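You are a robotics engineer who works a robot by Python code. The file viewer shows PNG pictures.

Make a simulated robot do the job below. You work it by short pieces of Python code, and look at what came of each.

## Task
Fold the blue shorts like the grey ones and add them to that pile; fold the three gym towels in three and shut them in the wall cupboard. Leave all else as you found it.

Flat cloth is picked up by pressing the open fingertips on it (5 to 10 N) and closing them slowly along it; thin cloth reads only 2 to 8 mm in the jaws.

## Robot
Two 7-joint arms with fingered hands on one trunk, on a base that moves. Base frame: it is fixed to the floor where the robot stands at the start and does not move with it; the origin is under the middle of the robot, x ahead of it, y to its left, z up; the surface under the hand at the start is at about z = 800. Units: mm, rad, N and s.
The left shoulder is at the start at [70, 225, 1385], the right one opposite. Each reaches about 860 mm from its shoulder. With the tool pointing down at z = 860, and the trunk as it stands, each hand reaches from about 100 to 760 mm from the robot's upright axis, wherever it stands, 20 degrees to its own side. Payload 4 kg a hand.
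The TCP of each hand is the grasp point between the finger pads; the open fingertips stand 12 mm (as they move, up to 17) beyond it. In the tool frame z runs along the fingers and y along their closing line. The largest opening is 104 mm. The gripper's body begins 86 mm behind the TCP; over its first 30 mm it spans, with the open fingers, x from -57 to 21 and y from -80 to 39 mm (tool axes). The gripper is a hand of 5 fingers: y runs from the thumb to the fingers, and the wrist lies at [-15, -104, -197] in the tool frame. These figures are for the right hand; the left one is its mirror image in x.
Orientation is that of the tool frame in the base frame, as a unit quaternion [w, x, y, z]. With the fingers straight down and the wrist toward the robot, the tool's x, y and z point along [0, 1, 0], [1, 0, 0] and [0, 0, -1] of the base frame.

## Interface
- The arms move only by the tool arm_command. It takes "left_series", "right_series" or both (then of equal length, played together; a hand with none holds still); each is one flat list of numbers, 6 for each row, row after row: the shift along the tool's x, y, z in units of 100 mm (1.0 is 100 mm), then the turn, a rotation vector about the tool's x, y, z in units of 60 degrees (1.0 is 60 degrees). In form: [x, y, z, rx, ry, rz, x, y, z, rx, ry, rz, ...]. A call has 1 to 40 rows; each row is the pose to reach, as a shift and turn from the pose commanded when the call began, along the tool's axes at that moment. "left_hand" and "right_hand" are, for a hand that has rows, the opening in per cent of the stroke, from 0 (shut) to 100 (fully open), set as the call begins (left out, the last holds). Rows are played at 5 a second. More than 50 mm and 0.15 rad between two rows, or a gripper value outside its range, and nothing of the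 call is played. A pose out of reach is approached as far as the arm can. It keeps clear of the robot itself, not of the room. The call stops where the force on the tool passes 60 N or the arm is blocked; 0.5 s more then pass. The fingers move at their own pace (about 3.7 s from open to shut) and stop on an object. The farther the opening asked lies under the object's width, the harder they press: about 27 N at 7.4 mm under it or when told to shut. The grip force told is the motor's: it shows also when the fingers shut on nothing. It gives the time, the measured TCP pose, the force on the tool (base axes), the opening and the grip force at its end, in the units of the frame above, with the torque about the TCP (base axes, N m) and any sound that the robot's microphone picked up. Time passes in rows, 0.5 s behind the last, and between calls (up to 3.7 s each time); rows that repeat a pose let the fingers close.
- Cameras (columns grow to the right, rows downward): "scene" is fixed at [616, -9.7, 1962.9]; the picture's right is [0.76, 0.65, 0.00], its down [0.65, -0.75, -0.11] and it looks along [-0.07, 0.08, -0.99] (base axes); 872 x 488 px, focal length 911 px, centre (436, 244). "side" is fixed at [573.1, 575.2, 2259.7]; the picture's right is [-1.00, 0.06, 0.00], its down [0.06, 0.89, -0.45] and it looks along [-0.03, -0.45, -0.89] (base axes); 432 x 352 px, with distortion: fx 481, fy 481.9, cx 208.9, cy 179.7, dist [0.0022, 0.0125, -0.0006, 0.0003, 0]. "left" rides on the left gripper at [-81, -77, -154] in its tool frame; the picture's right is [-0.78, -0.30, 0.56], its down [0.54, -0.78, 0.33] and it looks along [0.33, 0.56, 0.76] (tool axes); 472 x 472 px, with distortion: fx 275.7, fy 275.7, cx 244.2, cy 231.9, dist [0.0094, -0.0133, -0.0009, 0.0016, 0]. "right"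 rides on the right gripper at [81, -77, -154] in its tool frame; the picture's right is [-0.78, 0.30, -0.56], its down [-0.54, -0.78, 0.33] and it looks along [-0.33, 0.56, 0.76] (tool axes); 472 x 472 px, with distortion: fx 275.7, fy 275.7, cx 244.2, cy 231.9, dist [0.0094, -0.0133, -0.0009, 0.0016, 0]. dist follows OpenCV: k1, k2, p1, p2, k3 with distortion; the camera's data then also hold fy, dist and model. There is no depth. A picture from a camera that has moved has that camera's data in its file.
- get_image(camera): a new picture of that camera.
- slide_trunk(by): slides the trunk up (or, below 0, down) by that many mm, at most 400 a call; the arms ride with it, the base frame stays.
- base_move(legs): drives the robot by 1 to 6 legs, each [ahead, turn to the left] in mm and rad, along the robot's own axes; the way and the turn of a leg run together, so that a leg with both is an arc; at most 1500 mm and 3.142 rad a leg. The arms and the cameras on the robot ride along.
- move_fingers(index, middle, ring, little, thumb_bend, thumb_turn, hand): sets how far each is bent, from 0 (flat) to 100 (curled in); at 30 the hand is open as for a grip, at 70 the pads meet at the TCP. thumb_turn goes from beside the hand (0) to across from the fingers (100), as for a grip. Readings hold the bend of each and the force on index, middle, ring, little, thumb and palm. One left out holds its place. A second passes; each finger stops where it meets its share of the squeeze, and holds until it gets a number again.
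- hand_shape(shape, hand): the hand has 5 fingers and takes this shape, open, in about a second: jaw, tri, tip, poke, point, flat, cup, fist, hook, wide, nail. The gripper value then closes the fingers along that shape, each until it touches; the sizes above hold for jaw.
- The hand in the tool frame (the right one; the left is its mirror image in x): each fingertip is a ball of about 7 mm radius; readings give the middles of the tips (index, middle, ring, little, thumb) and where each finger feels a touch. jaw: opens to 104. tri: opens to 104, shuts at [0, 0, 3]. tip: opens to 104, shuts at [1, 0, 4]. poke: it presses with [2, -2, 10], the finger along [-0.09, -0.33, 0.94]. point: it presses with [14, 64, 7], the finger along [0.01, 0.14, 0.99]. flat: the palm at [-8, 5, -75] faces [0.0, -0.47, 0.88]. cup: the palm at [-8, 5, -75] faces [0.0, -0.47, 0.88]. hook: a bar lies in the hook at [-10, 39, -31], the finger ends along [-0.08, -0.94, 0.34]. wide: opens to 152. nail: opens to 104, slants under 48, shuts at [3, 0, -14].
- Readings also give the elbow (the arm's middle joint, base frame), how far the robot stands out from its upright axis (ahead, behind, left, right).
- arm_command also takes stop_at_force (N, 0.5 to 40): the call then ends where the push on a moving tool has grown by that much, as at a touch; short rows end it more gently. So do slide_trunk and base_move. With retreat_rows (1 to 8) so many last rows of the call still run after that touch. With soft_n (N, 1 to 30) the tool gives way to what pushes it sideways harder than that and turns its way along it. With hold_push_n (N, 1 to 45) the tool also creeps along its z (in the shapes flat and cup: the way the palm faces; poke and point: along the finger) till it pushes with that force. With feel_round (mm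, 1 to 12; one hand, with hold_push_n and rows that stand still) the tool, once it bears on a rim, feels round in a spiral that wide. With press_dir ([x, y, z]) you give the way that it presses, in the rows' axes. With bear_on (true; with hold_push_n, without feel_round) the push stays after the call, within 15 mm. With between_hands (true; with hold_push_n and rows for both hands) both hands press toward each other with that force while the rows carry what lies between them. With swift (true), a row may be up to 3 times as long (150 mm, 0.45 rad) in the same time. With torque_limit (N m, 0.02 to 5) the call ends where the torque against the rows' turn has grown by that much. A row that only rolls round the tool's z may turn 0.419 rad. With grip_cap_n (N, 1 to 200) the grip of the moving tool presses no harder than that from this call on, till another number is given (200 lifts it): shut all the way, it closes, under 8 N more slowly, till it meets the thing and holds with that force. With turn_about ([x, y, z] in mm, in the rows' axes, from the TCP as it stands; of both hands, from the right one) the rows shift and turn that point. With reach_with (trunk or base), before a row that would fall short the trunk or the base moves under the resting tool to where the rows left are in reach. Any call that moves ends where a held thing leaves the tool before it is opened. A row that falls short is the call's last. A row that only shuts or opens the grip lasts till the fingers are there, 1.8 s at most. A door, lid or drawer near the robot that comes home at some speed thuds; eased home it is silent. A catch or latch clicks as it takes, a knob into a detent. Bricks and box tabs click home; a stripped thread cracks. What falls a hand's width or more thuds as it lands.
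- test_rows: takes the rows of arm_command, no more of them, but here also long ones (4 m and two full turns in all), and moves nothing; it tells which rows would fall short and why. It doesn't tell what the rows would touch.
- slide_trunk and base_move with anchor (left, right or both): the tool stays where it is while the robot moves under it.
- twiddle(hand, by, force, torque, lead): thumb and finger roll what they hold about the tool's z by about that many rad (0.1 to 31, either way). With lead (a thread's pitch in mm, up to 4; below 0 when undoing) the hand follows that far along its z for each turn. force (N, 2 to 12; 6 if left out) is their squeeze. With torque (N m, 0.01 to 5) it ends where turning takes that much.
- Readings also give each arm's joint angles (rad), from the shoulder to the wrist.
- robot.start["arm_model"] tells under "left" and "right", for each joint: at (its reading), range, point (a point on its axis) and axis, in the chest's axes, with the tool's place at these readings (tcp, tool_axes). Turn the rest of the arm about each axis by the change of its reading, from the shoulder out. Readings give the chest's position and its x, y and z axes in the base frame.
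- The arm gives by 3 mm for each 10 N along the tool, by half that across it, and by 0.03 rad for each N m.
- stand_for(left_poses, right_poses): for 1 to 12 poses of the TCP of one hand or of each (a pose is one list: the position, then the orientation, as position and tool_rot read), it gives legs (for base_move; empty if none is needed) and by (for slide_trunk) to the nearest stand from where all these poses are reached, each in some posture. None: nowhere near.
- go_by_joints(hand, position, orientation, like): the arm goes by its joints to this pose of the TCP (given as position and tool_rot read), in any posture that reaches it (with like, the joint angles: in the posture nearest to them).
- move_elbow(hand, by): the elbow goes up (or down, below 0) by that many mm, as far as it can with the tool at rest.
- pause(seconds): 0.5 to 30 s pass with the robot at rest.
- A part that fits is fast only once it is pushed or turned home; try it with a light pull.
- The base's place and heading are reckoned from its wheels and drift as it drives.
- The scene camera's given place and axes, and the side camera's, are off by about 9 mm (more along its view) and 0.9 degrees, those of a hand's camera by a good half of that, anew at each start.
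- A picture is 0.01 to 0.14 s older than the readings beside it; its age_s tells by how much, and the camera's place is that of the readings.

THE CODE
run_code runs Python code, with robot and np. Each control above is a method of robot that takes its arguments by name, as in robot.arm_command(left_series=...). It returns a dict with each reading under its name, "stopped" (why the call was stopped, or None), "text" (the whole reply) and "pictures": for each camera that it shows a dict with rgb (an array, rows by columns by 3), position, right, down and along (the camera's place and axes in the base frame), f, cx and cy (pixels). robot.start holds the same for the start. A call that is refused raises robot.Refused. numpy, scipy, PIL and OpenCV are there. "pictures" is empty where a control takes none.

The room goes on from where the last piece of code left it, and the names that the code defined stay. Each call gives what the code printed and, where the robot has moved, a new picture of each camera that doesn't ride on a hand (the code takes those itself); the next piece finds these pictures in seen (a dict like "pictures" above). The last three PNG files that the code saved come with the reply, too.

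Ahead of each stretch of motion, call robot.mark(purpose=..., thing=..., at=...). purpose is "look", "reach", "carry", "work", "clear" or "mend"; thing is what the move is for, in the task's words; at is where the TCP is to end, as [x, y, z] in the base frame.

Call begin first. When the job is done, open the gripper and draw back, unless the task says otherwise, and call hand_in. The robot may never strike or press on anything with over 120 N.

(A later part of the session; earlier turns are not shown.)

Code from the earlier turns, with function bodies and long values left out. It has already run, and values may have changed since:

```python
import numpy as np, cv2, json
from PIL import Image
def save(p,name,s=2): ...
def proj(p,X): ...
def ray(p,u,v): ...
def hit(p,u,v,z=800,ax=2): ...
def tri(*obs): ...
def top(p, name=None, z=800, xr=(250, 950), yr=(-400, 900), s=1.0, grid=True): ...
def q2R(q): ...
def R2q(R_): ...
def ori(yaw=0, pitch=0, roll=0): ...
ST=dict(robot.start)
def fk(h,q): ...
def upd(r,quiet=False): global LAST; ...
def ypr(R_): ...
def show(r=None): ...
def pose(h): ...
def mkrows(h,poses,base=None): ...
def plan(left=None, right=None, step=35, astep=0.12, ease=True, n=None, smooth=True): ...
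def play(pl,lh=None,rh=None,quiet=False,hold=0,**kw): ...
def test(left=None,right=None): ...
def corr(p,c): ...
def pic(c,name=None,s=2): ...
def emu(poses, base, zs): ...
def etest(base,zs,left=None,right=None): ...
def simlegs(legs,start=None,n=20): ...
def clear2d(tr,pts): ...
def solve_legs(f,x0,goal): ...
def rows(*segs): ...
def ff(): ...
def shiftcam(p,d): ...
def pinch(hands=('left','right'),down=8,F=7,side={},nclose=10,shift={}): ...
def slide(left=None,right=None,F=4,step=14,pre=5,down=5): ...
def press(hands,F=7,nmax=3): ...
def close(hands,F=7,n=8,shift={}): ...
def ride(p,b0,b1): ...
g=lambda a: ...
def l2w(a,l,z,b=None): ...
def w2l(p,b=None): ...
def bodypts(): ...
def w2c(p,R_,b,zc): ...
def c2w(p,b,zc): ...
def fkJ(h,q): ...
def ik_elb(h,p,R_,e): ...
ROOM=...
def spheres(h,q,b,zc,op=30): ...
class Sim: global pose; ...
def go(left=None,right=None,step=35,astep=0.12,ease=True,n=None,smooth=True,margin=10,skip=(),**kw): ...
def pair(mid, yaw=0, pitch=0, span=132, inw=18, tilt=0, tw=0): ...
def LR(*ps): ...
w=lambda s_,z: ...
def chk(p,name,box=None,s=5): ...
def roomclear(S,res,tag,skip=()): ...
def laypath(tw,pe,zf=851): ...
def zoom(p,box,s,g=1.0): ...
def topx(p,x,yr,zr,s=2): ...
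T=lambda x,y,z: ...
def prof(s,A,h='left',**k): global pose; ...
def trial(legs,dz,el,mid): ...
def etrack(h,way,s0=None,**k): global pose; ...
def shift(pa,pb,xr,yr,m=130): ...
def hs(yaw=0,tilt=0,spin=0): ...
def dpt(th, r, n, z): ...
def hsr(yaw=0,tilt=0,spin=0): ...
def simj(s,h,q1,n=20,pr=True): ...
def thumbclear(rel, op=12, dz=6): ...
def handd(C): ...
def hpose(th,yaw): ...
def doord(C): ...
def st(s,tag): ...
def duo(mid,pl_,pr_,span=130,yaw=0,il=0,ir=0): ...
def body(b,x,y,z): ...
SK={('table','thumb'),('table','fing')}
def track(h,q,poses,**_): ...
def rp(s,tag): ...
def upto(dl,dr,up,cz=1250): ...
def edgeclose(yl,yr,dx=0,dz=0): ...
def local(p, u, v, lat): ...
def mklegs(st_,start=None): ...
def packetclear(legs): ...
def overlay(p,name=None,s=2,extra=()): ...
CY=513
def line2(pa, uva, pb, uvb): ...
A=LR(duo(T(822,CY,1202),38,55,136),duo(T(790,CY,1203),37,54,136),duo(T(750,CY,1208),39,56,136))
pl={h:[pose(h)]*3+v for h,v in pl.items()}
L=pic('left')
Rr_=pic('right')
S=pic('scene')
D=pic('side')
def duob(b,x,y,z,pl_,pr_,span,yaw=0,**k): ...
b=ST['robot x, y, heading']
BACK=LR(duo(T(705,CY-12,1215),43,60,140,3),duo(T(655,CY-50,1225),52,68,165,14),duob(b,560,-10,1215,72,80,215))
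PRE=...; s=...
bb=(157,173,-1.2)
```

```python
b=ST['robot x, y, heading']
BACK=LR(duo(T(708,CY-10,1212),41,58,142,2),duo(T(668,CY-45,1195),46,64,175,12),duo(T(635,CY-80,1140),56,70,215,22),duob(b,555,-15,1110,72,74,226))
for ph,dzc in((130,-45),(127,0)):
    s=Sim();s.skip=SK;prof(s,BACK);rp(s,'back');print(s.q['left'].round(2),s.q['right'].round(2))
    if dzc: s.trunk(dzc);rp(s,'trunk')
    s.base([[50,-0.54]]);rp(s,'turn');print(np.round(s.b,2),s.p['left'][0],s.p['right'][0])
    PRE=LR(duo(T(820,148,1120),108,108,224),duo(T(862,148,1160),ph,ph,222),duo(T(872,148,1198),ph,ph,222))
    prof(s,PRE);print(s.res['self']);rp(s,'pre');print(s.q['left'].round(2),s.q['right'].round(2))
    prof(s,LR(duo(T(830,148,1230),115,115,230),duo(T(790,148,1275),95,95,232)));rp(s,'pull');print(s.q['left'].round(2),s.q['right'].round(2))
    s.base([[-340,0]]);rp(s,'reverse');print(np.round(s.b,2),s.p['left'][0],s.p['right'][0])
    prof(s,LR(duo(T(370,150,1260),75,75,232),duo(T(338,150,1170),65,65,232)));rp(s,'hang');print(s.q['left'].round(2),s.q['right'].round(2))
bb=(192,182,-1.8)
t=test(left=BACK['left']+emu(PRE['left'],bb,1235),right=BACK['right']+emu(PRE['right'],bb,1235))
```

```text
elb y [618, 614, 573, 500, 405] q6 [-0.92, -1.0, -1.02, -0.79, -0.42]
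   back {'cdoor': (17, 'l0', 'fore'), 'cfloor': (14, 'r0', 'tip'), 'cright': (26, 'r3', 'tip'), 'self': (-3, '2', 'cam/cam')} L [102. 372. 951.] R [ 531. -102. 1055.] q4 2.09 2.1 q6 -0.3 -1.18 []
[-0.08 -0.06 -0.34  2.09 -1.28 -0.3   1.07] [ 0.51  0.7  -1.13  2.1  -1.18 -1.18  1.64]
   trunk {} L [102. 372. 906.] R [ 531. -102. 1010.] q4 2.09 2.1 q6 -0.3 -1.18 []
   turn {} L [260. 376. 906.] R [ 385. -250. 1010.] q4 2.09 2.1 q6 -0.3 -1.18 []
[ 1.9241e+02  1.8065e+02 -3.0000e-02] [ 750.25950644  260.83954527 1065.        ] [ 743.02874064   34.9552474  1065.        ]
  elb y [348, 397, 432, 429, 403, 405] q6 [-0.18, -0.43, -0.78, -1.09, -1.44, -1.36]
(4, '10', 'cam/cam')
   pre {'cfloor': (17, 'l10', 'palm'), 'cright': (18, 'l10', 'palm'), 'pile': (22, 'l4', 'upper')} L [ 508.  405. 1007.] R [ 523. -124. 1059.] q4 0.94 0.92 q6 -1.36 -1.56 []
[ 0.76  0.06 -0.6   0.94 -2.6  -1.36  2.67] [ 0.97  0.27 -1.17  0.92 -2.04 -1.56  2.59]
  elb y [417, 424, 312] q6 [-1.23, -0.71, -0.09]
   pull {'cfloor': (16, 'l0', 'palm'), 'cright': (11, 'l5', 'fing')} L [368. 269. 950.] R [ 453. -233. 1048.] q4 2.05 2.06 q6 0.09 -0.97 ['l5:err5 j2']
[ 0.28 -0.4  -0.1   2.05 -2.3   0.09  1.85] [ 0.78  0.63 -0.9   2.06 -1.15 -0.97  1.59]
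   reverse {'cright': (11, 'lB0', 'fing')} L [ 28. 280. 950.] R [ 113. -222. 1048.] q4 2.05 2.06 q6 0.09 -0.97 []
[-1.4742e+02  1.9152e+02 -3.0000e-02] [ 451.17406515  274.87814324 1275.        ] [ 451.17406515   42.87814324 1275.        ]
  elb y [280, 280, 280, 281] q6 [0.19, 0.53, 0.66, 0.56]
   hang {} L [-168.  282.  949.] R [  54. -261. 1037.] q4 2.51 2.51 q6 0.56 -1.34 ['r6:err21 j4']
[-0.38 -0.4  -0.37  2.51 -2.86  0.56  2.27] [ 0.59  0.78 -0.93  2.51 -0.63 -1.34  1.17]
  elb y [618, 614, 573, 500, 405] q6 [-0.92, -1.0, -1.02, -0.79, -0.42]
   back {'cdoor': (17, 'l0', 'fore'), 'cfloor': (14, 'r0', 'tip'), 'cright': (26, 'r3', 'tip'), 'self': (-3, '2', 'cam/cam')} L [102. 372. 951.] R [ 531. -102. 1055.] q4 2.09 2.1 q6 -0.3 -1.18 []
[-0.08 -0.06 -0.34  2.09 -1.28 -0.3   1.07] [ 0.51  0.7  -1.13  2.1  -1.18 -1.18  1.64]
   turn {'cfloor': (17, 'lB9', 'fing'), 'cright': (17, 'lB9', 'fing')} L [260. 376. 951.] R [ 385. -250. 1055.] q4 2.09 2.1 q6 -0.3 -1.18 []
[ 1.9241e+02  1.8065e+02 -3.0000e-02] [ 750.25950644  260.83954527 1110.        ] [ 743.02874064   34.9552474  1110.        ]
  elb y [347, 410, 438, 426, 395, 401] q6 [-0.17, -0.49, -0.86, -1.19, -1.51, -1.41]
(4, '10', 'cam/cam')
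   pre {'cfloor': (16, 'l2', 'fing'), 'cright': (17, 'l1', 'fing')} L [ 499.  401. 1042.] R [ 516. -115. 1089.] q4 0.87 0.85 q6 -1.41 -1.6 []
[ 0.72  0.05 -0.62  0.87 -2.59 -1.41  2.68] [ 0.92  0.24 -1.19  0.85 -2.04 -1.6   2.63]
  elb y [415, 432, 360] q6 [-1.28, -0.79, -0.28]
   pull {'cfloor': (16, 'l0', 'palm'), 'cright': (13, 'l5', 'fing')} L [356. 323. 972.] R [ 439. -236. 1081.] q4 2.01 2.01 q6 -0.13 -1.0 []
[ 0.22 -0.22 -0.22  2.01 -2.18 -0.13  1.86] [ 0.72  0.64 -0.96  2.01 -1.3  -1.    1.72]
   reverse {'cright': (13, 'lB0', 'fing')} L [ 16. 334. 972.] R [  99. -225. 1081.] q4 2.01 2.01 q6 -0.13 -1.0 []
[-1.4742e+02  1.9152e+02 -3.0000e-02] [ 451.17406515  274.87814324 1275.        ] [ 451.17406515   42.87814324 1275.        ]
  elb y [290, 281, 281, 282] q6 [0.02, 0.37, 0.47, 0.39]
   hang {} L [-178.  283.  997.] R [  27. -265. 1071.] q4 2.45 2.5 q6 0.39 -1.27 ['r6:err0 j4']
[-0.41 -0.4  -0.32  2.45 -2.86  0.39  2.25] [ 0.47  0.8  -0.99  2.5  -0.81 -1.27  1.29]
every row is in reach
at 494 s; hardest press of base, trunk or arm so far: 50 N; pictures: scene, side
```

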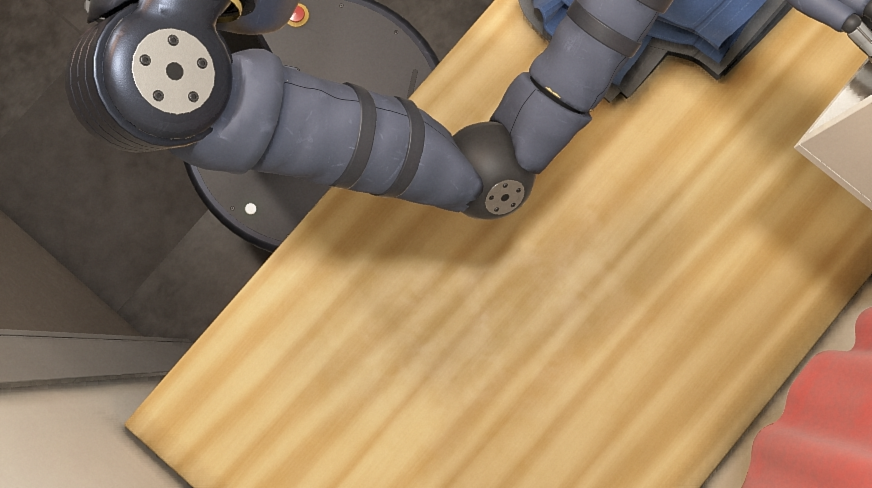

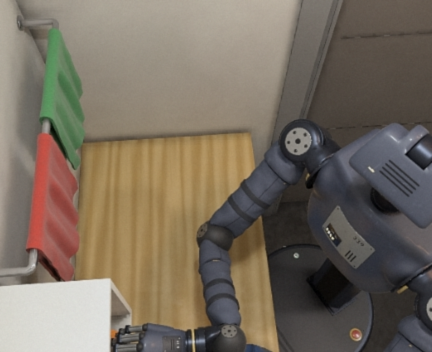

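```python
BACK=LR(duo(T(712,CY-10,1220),41,58,142,2),duo(T(675,CY-42,1245),43,61,178,12),duob(b,560,-5,1268,48,58,222,-4))
s=Sim();s.skip=SK;prof(s,BACK);rp(s,'back');print(s.q['left'].round(2),s.q['right'].round(2))
s.base([[0,-0.36],[48,-0.15]]);rp(s,'turn');print(np.round(s.b,2),s.p['left'][0],s.p['right'][0])
ph=127;PRE=LR(duo(T(790,148,1185),80,82,224),duo(T(835,148,1140),110,110,222),duo(T(862,148,1160),ph,ph,222),duo(T(872,148,1198),ph,ph,222))
prof(s,PRE);print(s.res['self']);rp(s,'pre');print(s.q['left'].round(2),s.q['right'].round(2))
robot.mark(purpose='clear',thing='wall cupboard',at=[float(v) for v in BACK['left'][-1][0]])
go(**BACK,skip=SK,step=28);print(ST['left_joint angles'],ST['right_joint angles'])
L=pic('left');Rr_=pic('right');save(np.hstack([L['rgb'],Rr_['rgb']]),'l.png',2)
```

```text
elb y [618, 617, 603] q6 [-0.92, -1.15, -1.46]
   back {'cdoor': (17, 'l0', 'fore'), 'cfloor': (17, 'r0', 'tip'), 'cright': (20, 'r3', 'tip'), 'self': (-2, '2', 'cam/cam')} L [ 261.  599. 1075.] R [ 569.   19. 1070.] q4 2.3 2.36 q6 -1.53 -1.52 []
[ 0.81  0.32 -0.56  2.3  -0.06 -1.53  0.62] [ 0.78  0.39 -0.74  2.36 -0.4  -1.52  0.79]
   turn {'cright': (-11, 'lB18', 'fing')} L [ 504.  491. 1075.] R [ 490. -166. 1070.] q4 2.3 2.36 q6 -1.53 -1.52 []
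[192.23 172.5   -0.  ] [ 760.18103382  277.09155326 1268.        ] [ 744.25220948   55.66374888 1268.        ]
  elb y [494, 502, 488, 474, 477, 452, 405, 416] q6 [-1.46, -1.14, -0.83, -0.72, -0.98, -1.28, -1.59, -1.49]
(4, '14', 'cam/cam')
   pre {'cfloor': (17, 'l7', 'palm'), 'cright': (1, 'l0', 'fing')} L [ 510.  416. 1062.] R [ 507. -111. 1066.] q4 0.83 0.89 q6 -1.49 -1.51 []
[ 0.81  0.1  -0.88  0.83 -2.34 -1.49  2.62] [ 0.82  0.23 -0.94  0.89 -2.25 -1.51  2.65]
t 496.1 stopped: None base [144.4, 169.0, 0.508] chest z 1280.4
  left [588.5, 537.3, 1268.9] ypr [25.  47.9 -0. ] F [1.8, 2.9, 3.7] open 27.9 grip 0.0 elb [261.0, 592.0, 1073.0]
  right [683.1, 336.4, 1267.9] ypr [25.1 58.  -0.1] F [0.4, 0.9, 0.3] open 26.4 grip 0.2 elb [570.0, 17.0, 1072.0]
  extra {"left joints allow a turn about the tool's z of": [4.538, -1.222], "right joints allow a turn about the tool's z of": [1.222, -5.411], 'hardest press of base, trunk or arm so far': '50 N', 'stops so far': 2}
[0.805, 0.309, -0.536, 2.29, -0.058, -1.522, 0.595] [0.787, 0.389, -0.745, 2.349, -0.4, -1.522, 0.796]
at 496 s; hardest press of base, trunk or arm so far: 50 N; pictures: scene, side, l.png
```

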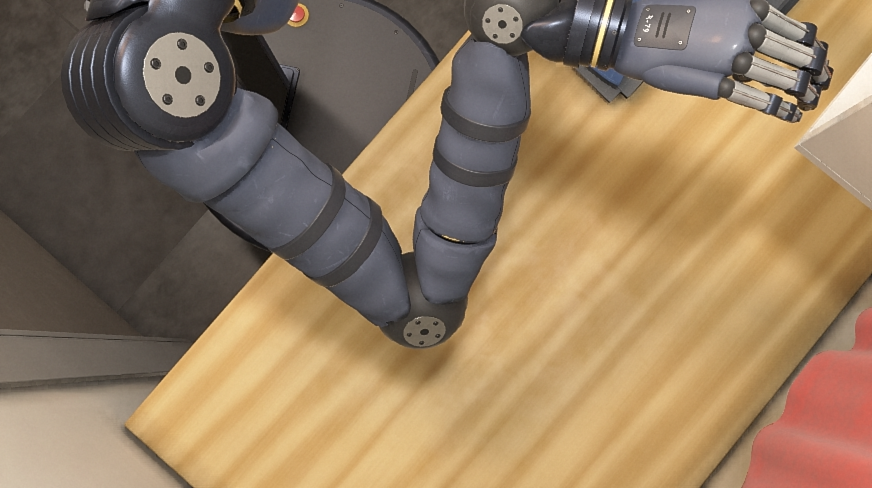

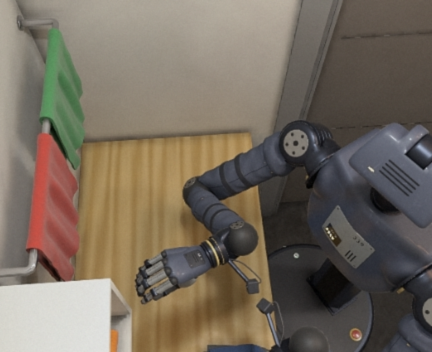

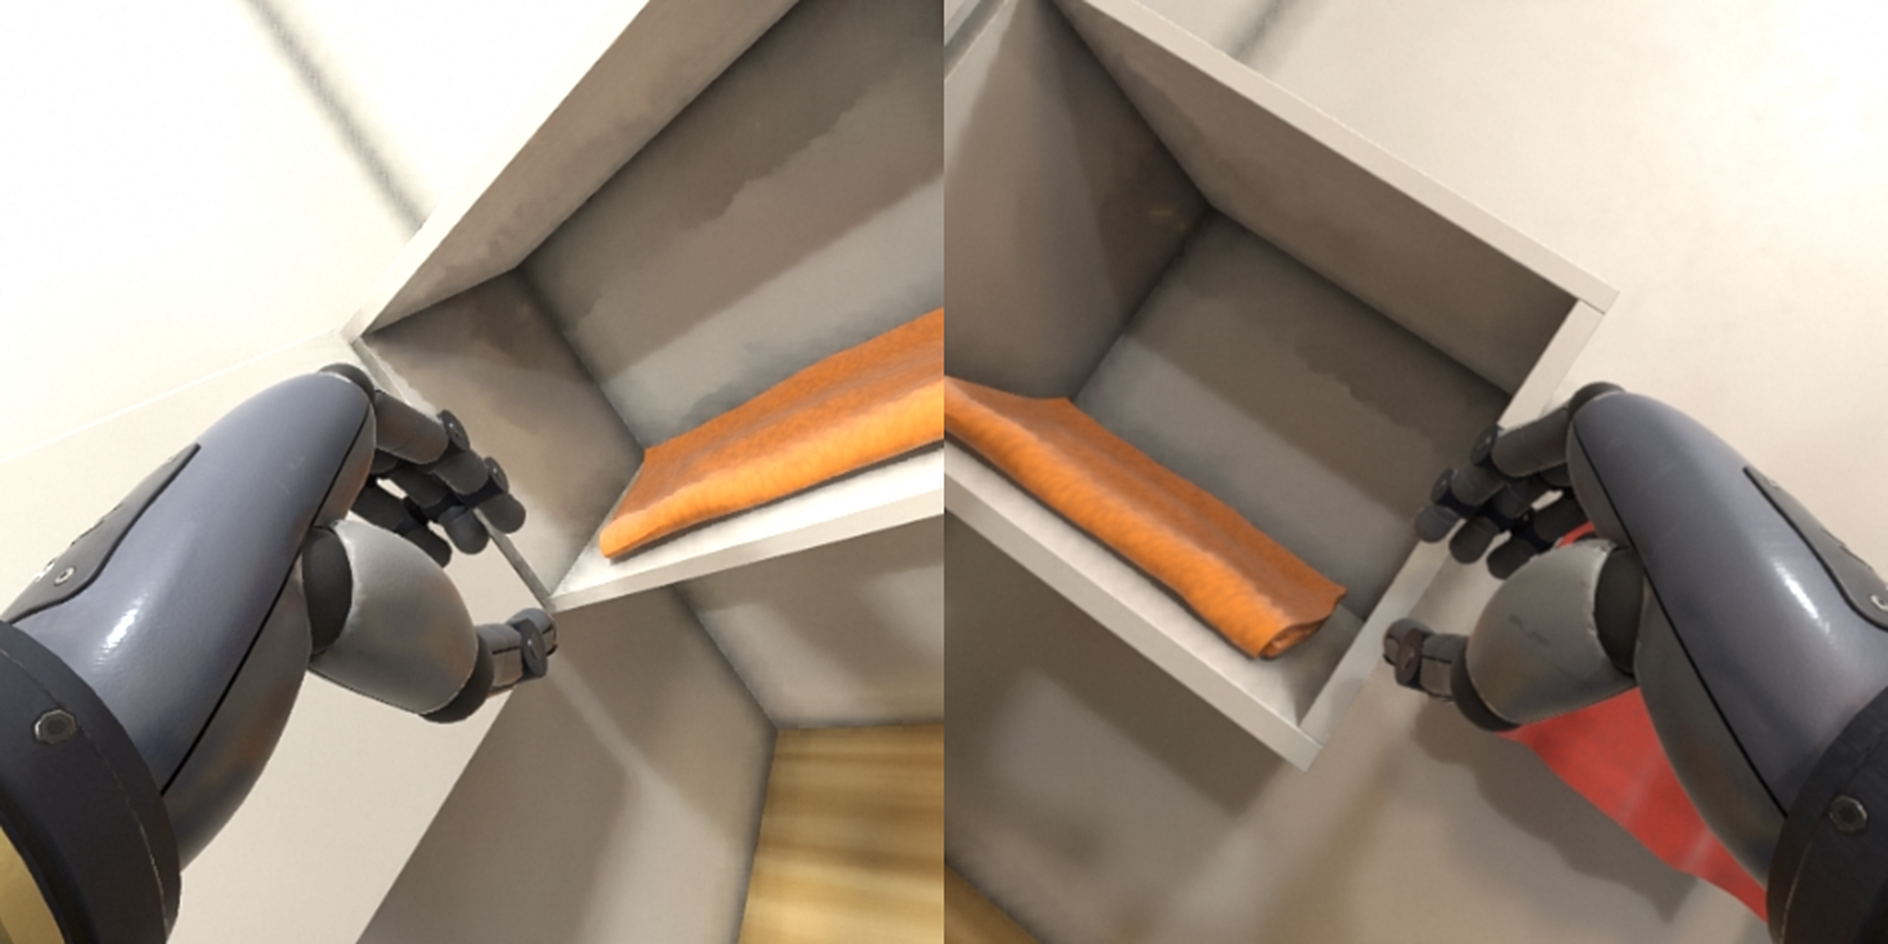

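```python
legs=[[0,-0.50],[46,-0.07]]
s=Sim();s.skip=SK;s.base(legs);rp(s,'turn');print(np.round(s.b,2),s.p['left'][0],s.p['right'][0])
ph=127;PRE=LR(duo(T(785,138,1190),78,82,222),duo(T(822,146,1150),108,108,222),duo(T(845,148,1160),ph,ph,222))
prof(s,PRE);print(s.res['self']);rp(s,'pre');print(s.q['left'].round(2),s.q['right'].round(2))
```

```text
turn {'cright': (5, 'lB9', 'tip')} L [ 520.  463. 1073.] R [ 469. -188. 1072.] q4 2.29 2.35 q6 -1.52 -1.52 []
[ 1.9037e+02  1.6776e+02 -6.0000e-02] [ 763.00864683  238.1799382  1268.9       ] [ 734.24040049   17.99284048 1267.9       ]
  elb y [467, 485, 479, 469, 478, 464, 434] q6 [-1.47, -1.16, -0.86, -0.72, -0.94, -1.22, -1.47]
(4, '13', 'cam/cam')
   pre {'cfloor': (18, 'l13', 'fing'), 'cright': (18, 'l13', 'fing')} L [ 491.  426. 1035.] R [ 486. -105. 1057.] q4 0.95 0.8 q6 -1.53 -1.6 []
[ 0.68  0.2  -0.84  0.95 -2.37 -1.53  2.58] [ 0.79  0.14 -1.01  0.8  -2.26 -1.6   2.67]
at 496 s; hardest press of base, trunk or arm so far: 50 N; pictures: none, as the robot has not moved
```

```python
b=ST['robot x, y, heading']
DOWN1=LR(duob(b,568,-5,1170,70,74,222,-2),duob(b,590,-5,1088,98,98,222))
legs=[[46,-0.56]]
s=Sim();s.skip=SK;prof(s,DOWN1);rp(s,'down');print(s.q['left'].round(2),s.q['right'].round(2))
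s.base(legs);rp(s,'turn');print(np.round(s.b,2),s.p['left'][0],s.p['right'][0])
PRE=LR(duo(T(820,147,1120),115,115,222),duo(T(845,148,1160),ph,ph,222))
prof(s,PRE);print(s.res['self']);rp(s,'pre');print(s.q['left'].round(2),s.q['right'].round(2))
robot.mark(purpose='reach',thing='red gym towel',at=[872,258,1198])
go(**DOWN1,skip=SK,step=32);print(ST['left_joint angles'],ST['right_joint angles'])
s=Sim();s.skip=SK;s.base(legs);rp(s,'turn')
```

```text
elb y [592, 569, 512, 508, 520] q6 [-1.45, -1.04, -0.65, -0.76, -0.99]
   down {'cfloor': (15, 'r4', 'tip'), 'cright': (15, 'r4', 'tip')} L [137. 521. 976.] R [ 496.  -45. 1009.] q4 1.58 1.58 q6 -0.99 -1.19 []
[ 0.25  0.3  -0.72  1.58 -2.18 -0.99  2.28] [ 0.42  0.47 -1.    1.58 -1.91 -1.19  2.18]
   turn {} L [369. 481. 976.] R [ 373. -189. 1009.] q4 1.58 1.58 q6 -0.99 -1.19 []
[ 1.8863e+02  1.7926e+02 -5.0000e-02] [ 783.34411356  254.4539264  1088.        ] [ 771.80531535   32.75400277 1088.        ]
  elb y [477, 454, 427] q6 [-1.04, -1.26, -1.47]
(4, '5', 'cam/cam')
   pre {'cfloor': (18, 'l5', 'fing'), 'cright': (18, 'l5', 'fing')} L [ 488.  420. 1032.] R [ 486. -105. 1060.] q4 0.91 0.82 q6 -1.52 -1.61 []
[ 0.67  0.14 -0.78  0.91 -2.45 -1.52  2.61] [ 0.8   0.18 -1.05  0.82 -2.21 -1.61  2.67]
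t 498.5 stopped: None base [144.4, 169.0, 0.508] chest z 1280.7
  left [609.2, 548.8, 1087.2] ypr [29.1 98.2  0.1] F [-0.9, 2.9, 4.8] open 27.9 grip 0.1 elb [140.0, 531.0, 983.0]
  right [716.1, 355.7, 1087.8] ypr [28.8 98.   0. ] F [-0.7, 1.0, 0.6] open 26.4 grip 0.0 elb [502.0, -44.0, 1013.0]
  extra {"left joints allow a turn about the tool's z of": [2.269, -1.571], "right joints allow a turn about the tool's z of": [1.745, -1.396], 'hardest press of base, trunk or arm so far': '50 N', 'stops so far': 2}
[0.297, 0.337, -0.784, 1.557, -2.124, -1.037, 2.265] [0.452, 0.466, -1.044, 1.571, -1.885, -1.218, 2.169]
   turn {} L [381. 490. 983.] R [ 381. -189. 1013.] q4 1.56 1.57 q6 -1.04 -1.22 []
at 498 s; hardest press of base, trunk or arm so far: 50 N; pictures: scene, side
```

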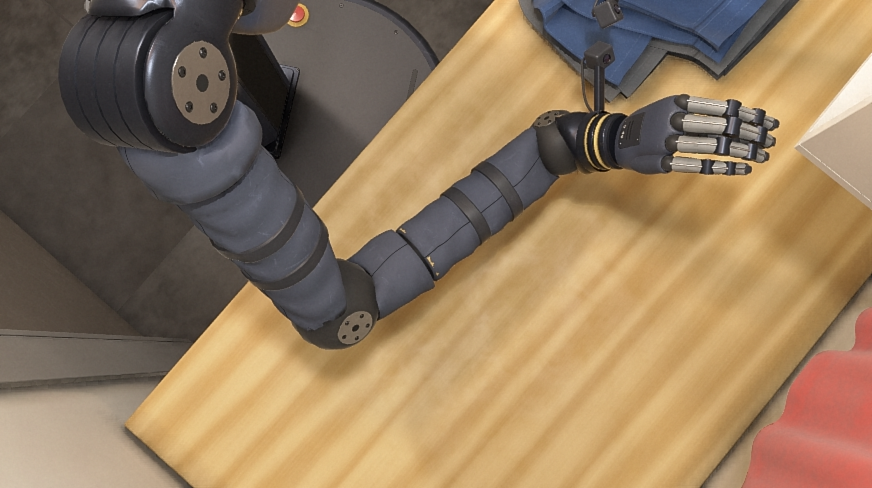

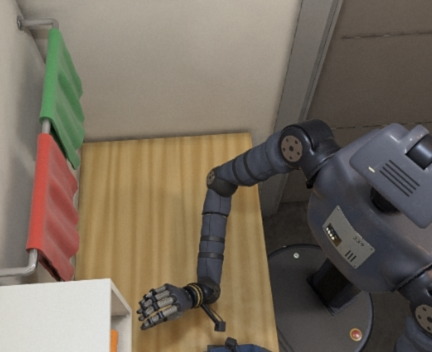

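```python
r=upd(robot.base_move(legs=[[48,-0.56]]))
L=pic('left');Rr_=pic('right');S=pic('scene');D=pic('side');save(np.hstack([L['rgb'],Rr_['rgb']]),'l.png',2);chk(S,'c.png')
```

```text
t 500.8 stopped: None base [192.5, 180.3, -0.059] chest z 1280.7
  left [789.1, 249.6, 1087.1] ypr [-3.2 98.1  0.1] F [0.6, 2.9, 4.3] open 27.9 grip 0.1 elb [383.0, 487.0, 983.0]
  right [776.0, 28.9, 1087.7] ypr [-3.7 97.9  0. ] F [1.7, 1.4, 0.2] open 26.4 grip 0.1 elb [380.0, -193.0, 1013.0]
  extra {'hardest press of base, trunk or arm so far': '50 N', 'stops so far': 2}
box (513, 172, 825, 488) mm/px 0.199
at 501 s; hardest press of base, trunk or arm so far: 50 N; pictures: scene, side, l.png, c.png
```

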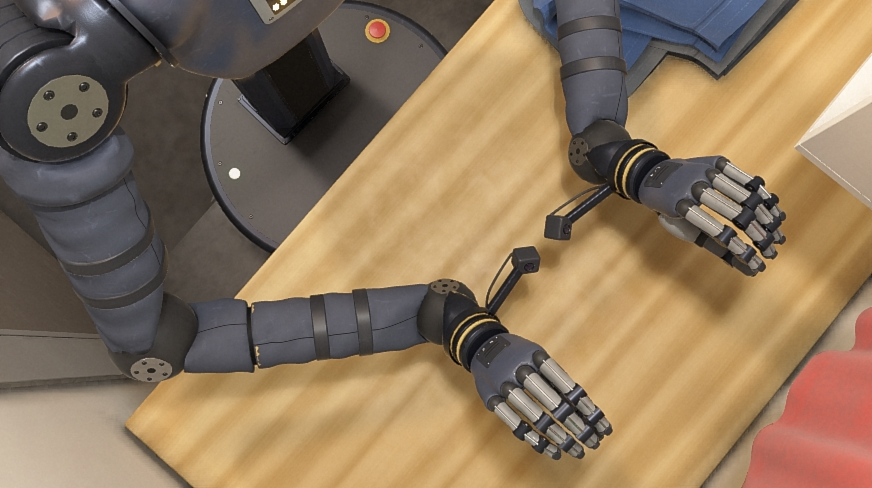

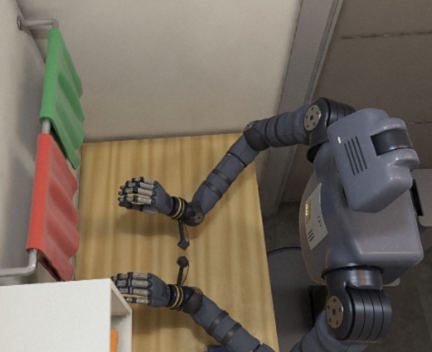

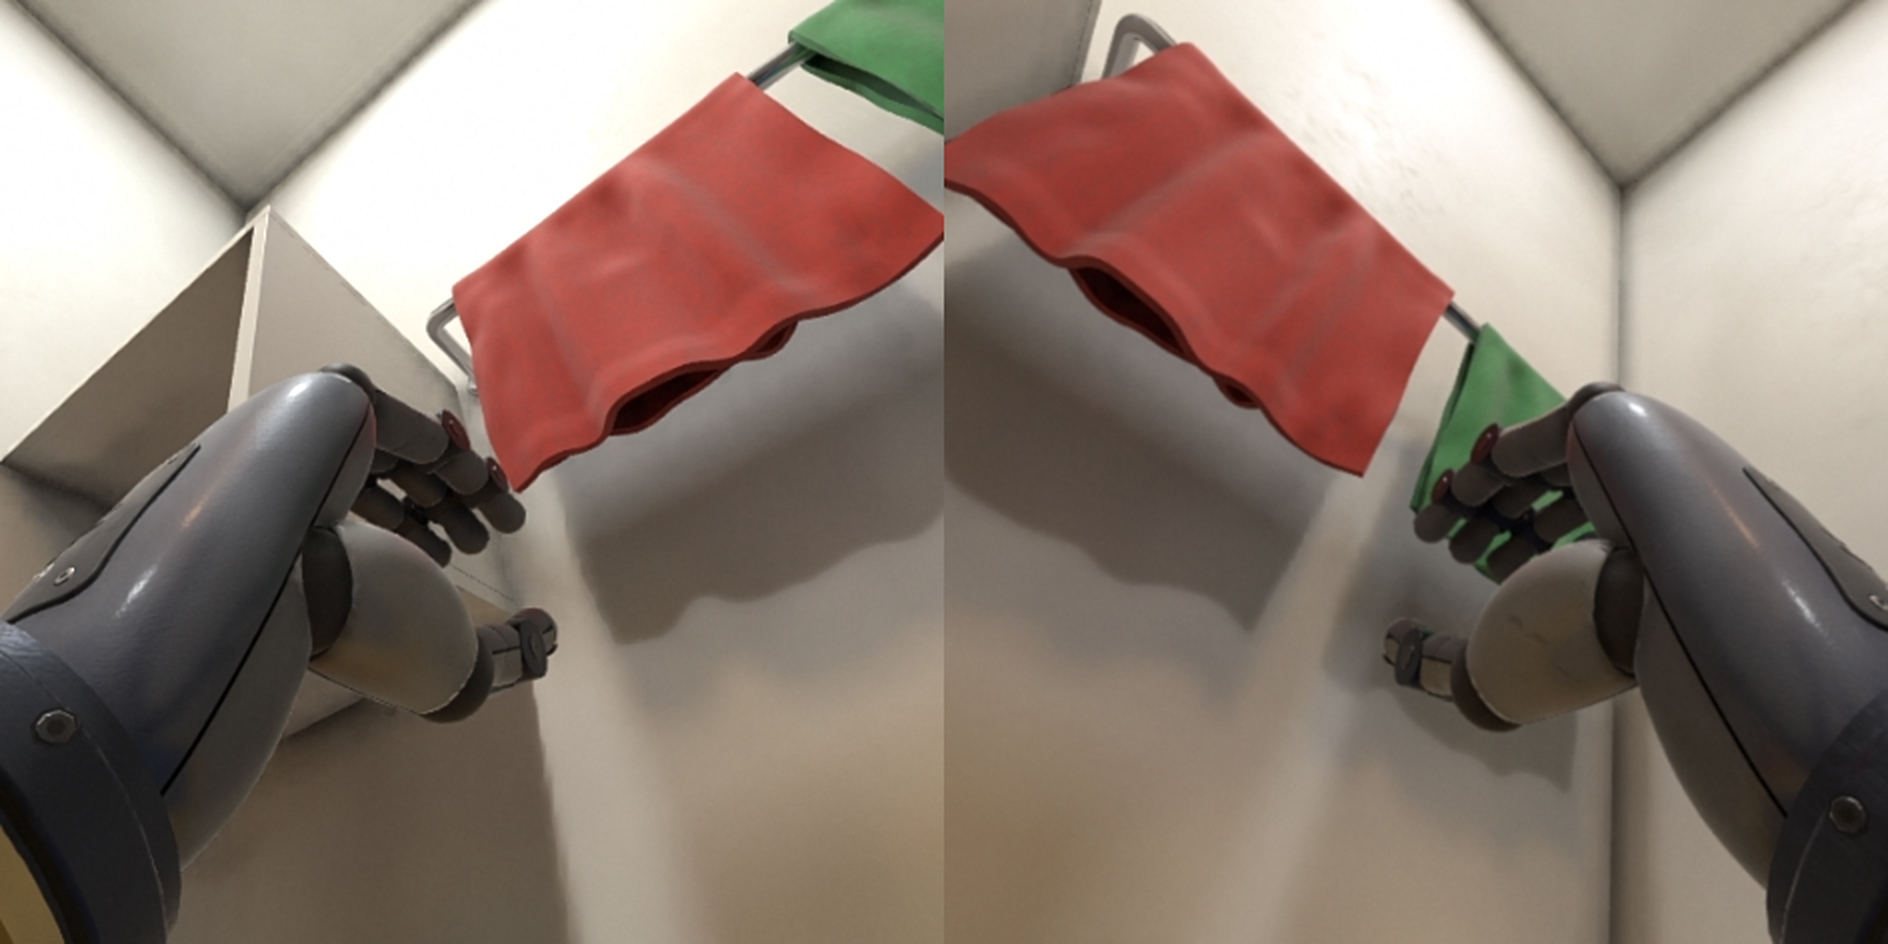

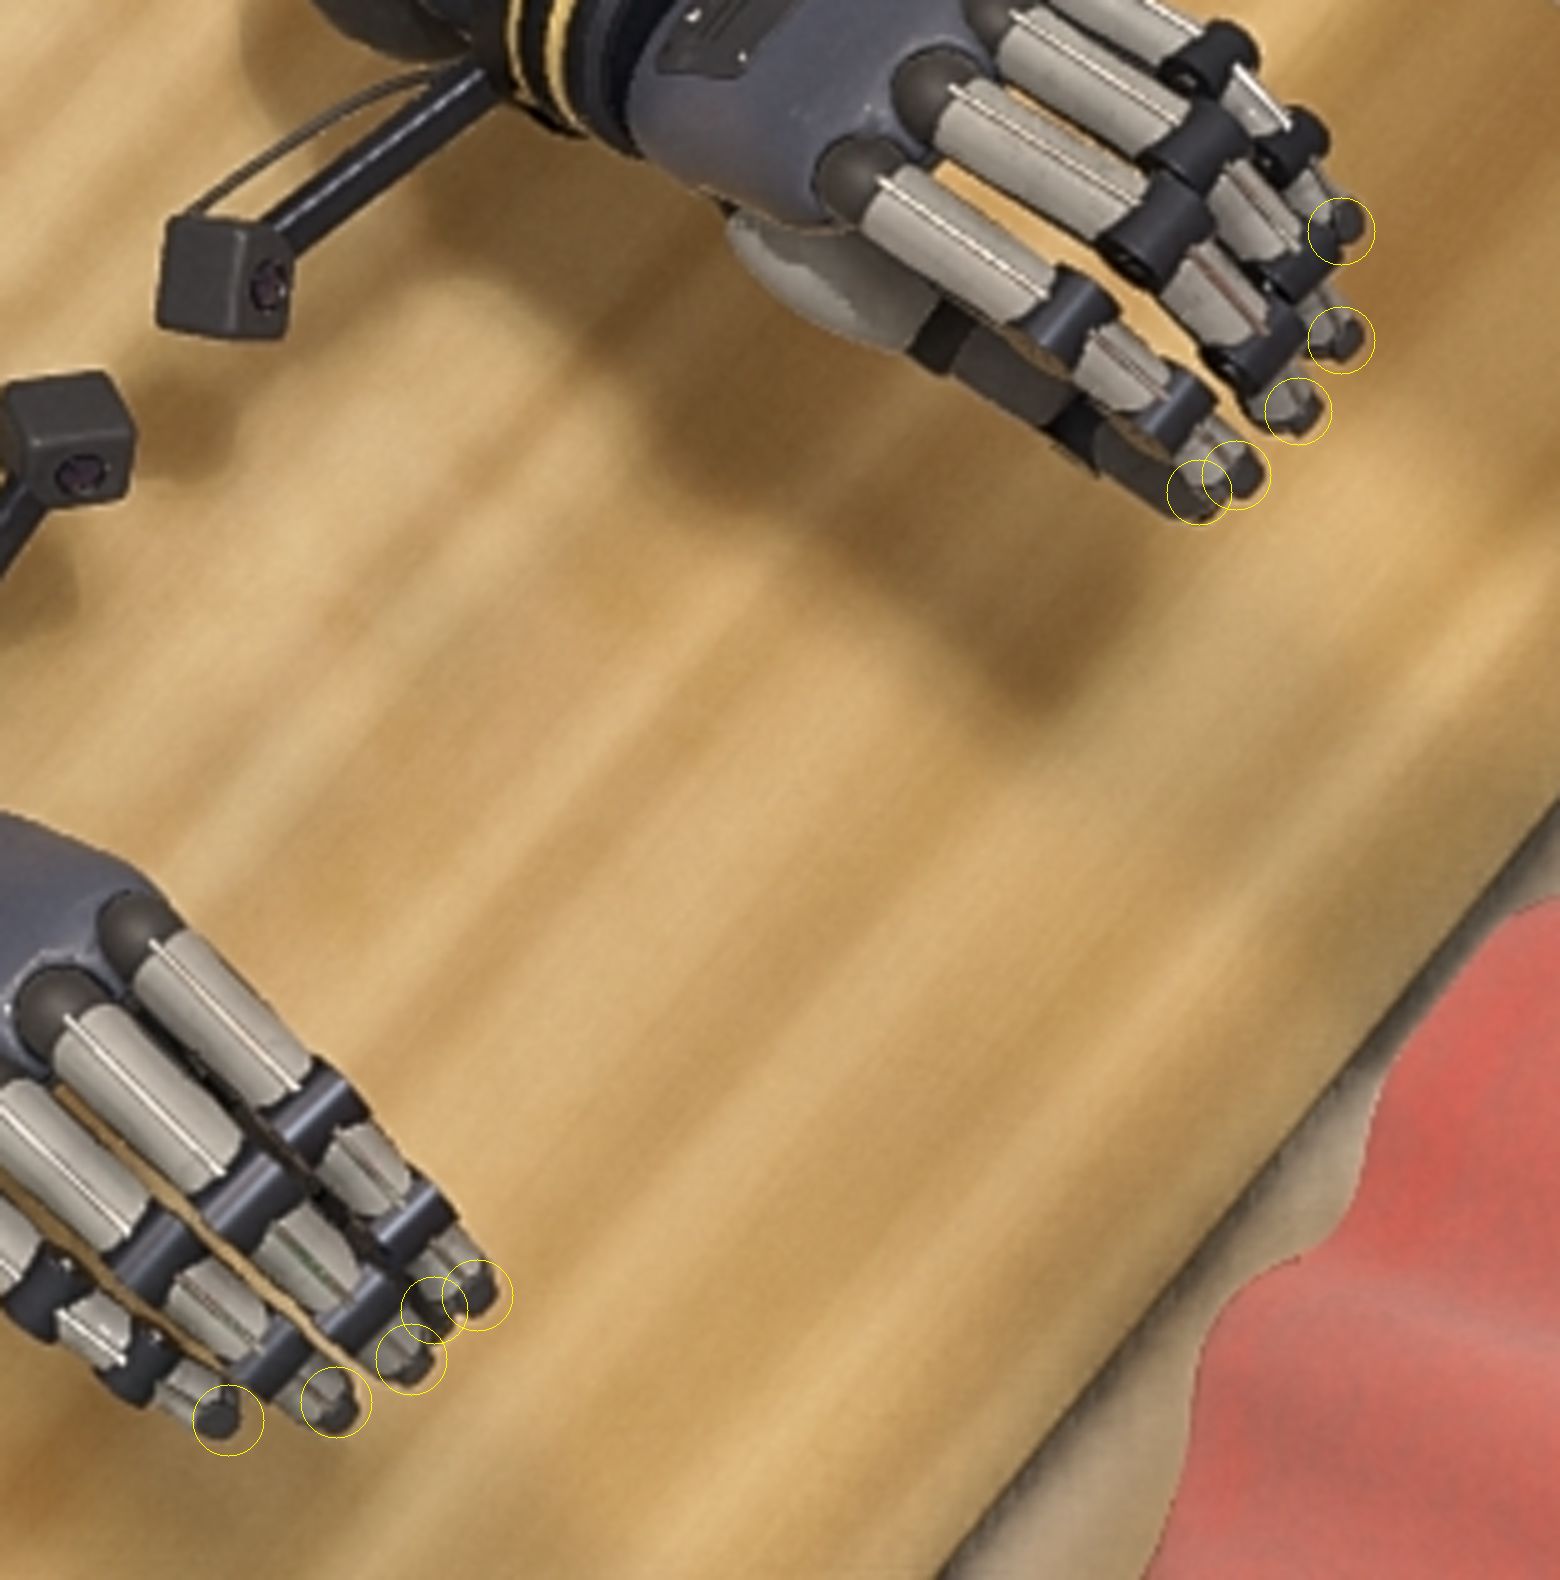

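```python
OFF=np.array([0.,0,0]);V1=dict(L=L,R=Rr_,S=S,D=D)
print('corners',tri((L,519/2-.25,490/2-.25),(D,68,281)),tri((Rr_,(1364-944)/2-.25,475/2-.25),(D,68.5,162)))
PRE=LR(duo(T(820,145,1120),114,114,222),duo(T(848,148,1158),ph,ph,222))
go(**PRE,skip=SK,step=25);print(ST['left_joint angles'],ST['right_joint angles'])
L=pic('left');Rr_=pic('right');S=pic('scene');D=pic('side');save(np.hstack([L['rgb'],Rr_['rgb']]),'l.png',2)
Image.fromarray(zoom(D,(15,120,110,295),7)).save('b.png')
```

```text
corners (array([ 876.5,  266.7, 1183.7]), [0.3, 0.3]) (array([ 895.5,   -2.4, 1217.3]), [22.1, 22.1])
t 502.4 stopped: None base [192.5, 180.3, -0.059] chest z 1280.9
  left [847.6, 259.7, 1157.7] ypr [-1.000e-01  1.269e+02  1.000e-01] F [1.5, 1.9, 5.1] open 27.9 grip 0.1 elb [499.0, 432.0, 1043.0]
  right [848.0, 37.7, 1158.5] ypr [  0.3 127.2   0. ] F [2.3, 2.9, -0.1] open 26.4 grip 0.2 elb [491.0, -103.0, 1064.0]
  extra {"left joints allow a turn about the tool's z of": [2.443, -0.524], "right joints allow a turn about the tool's z of": [0.349, -2.618], 'hardest press of base, trunk or arm so far': '50 N', 'stops so far': 2}
[0.717, 0.194, -0.923, 0.911, -2.307, -1.569, 2.567] [0.822, 0.168, -1.093, 0.784, -2.18, -1.641, 2.672]
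at 502 s; hardest press of base, trunk or arm so far: 50 N; pictures: scene, side, l.png, b.png
```

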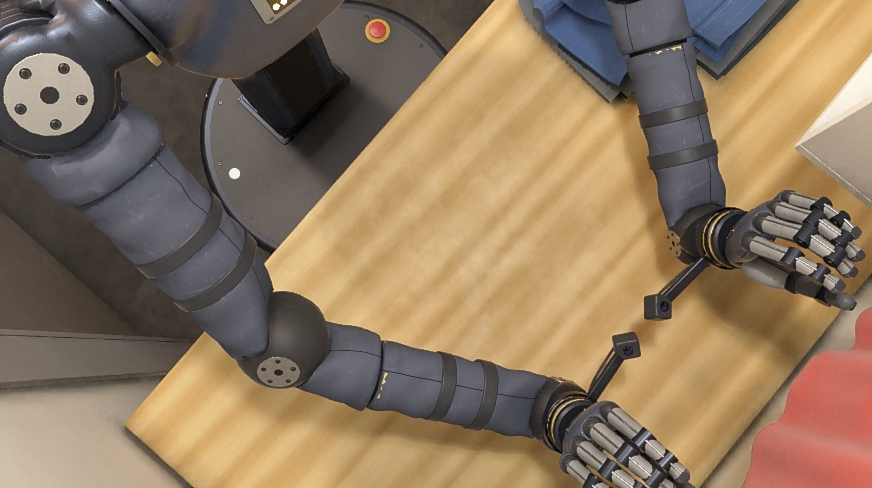

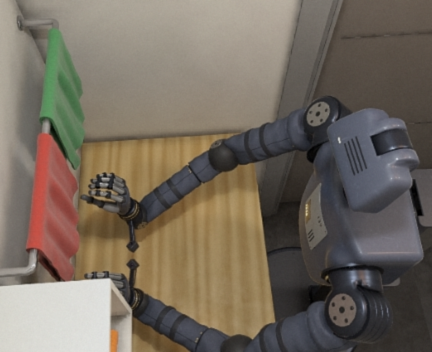

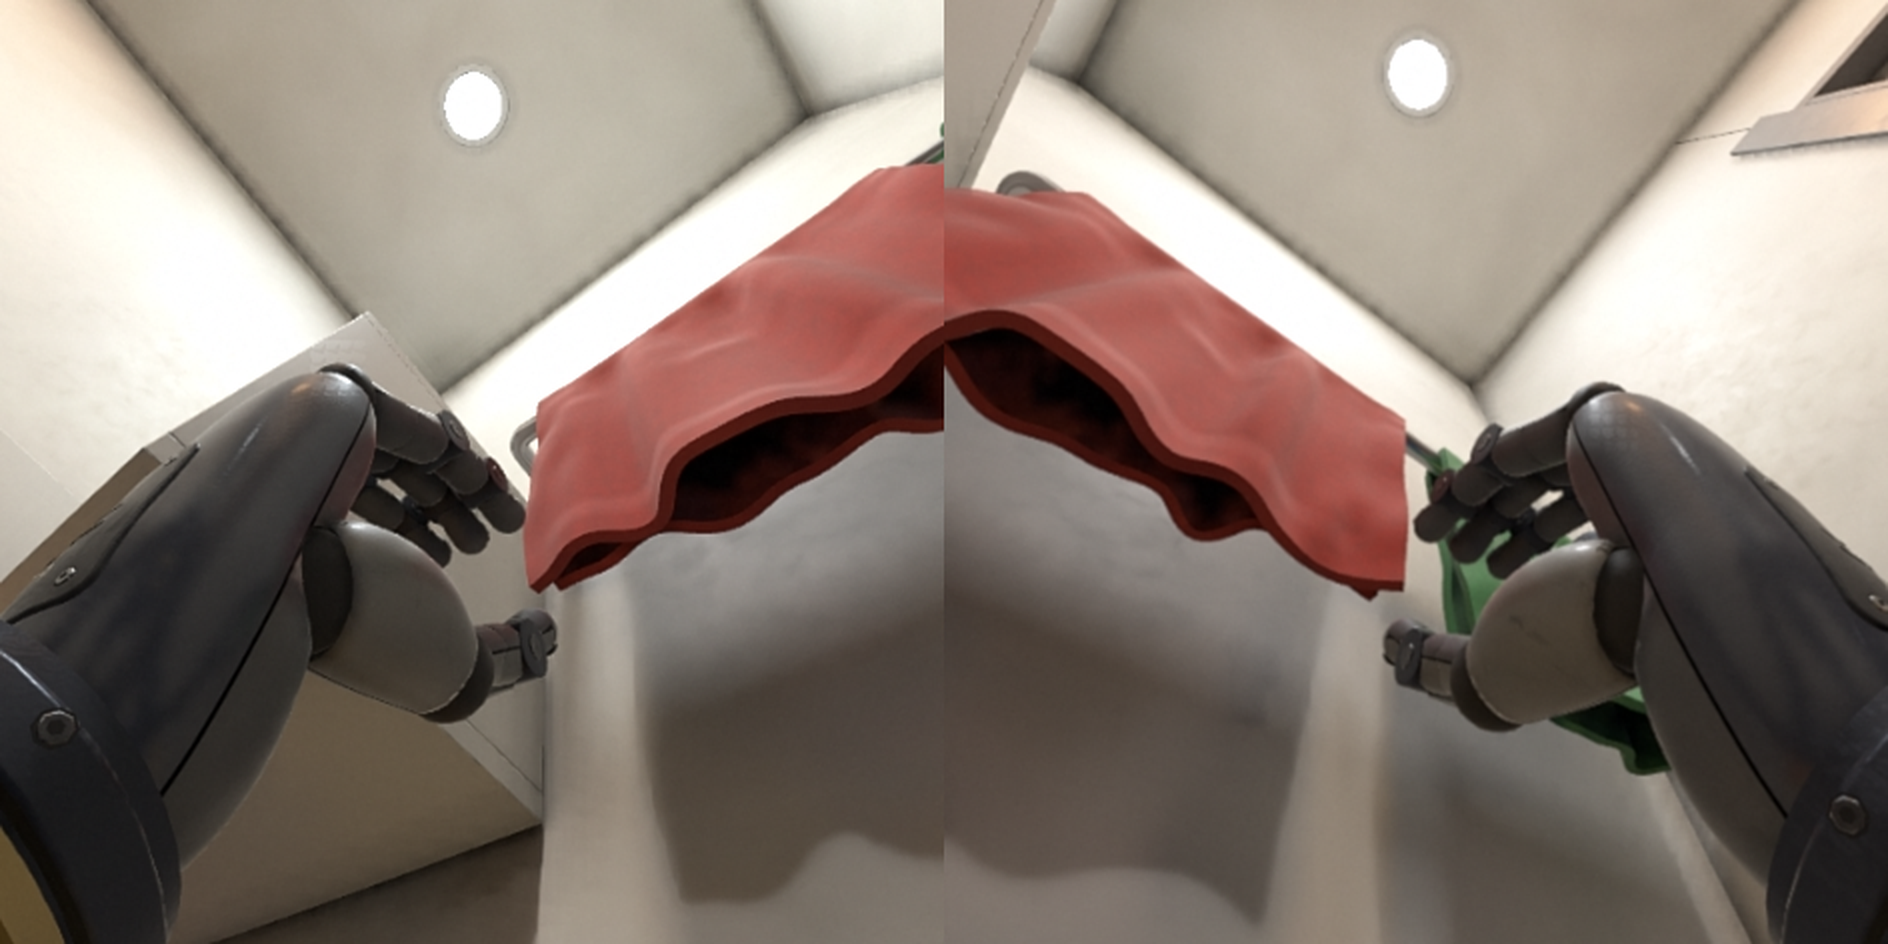

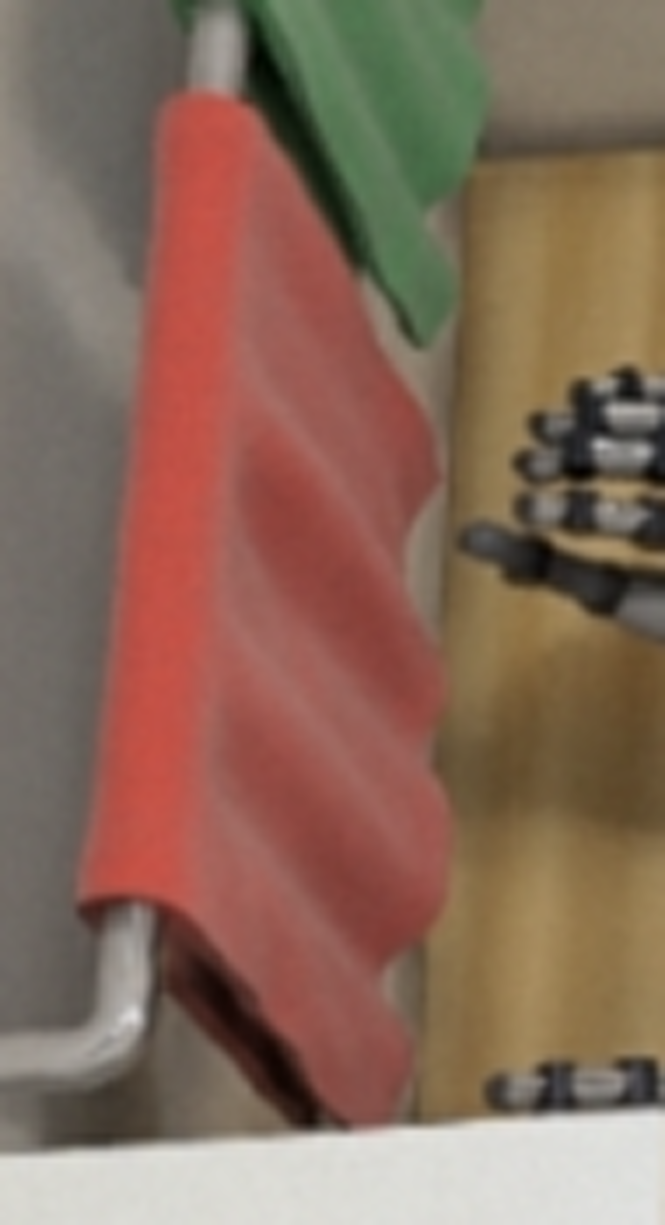

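```python
V2=dict(L=L,R=Rr_,S=S,D=D)
bxL1=(245,195,325,260);bxL2=(255,240,335,305);bxR1=(140,185,220,250);bxR2=(155,245,235,310)
ims=[zoom(V1['L'],bxL1,11,.6),zoom(V1['R'],bxR1,11,.6),zoom(L,bxL2,11,.6),zoom(Rr_,bxR2,11,.6)]
Image.fromarray(np.vstack([np.hstack(ims[:2]),np.hstack(ims[2:])])).save('a.png')
```

```text
at 502 s; hardest press of base, trunk or arm so far: 50 N; pictures: a.png
```

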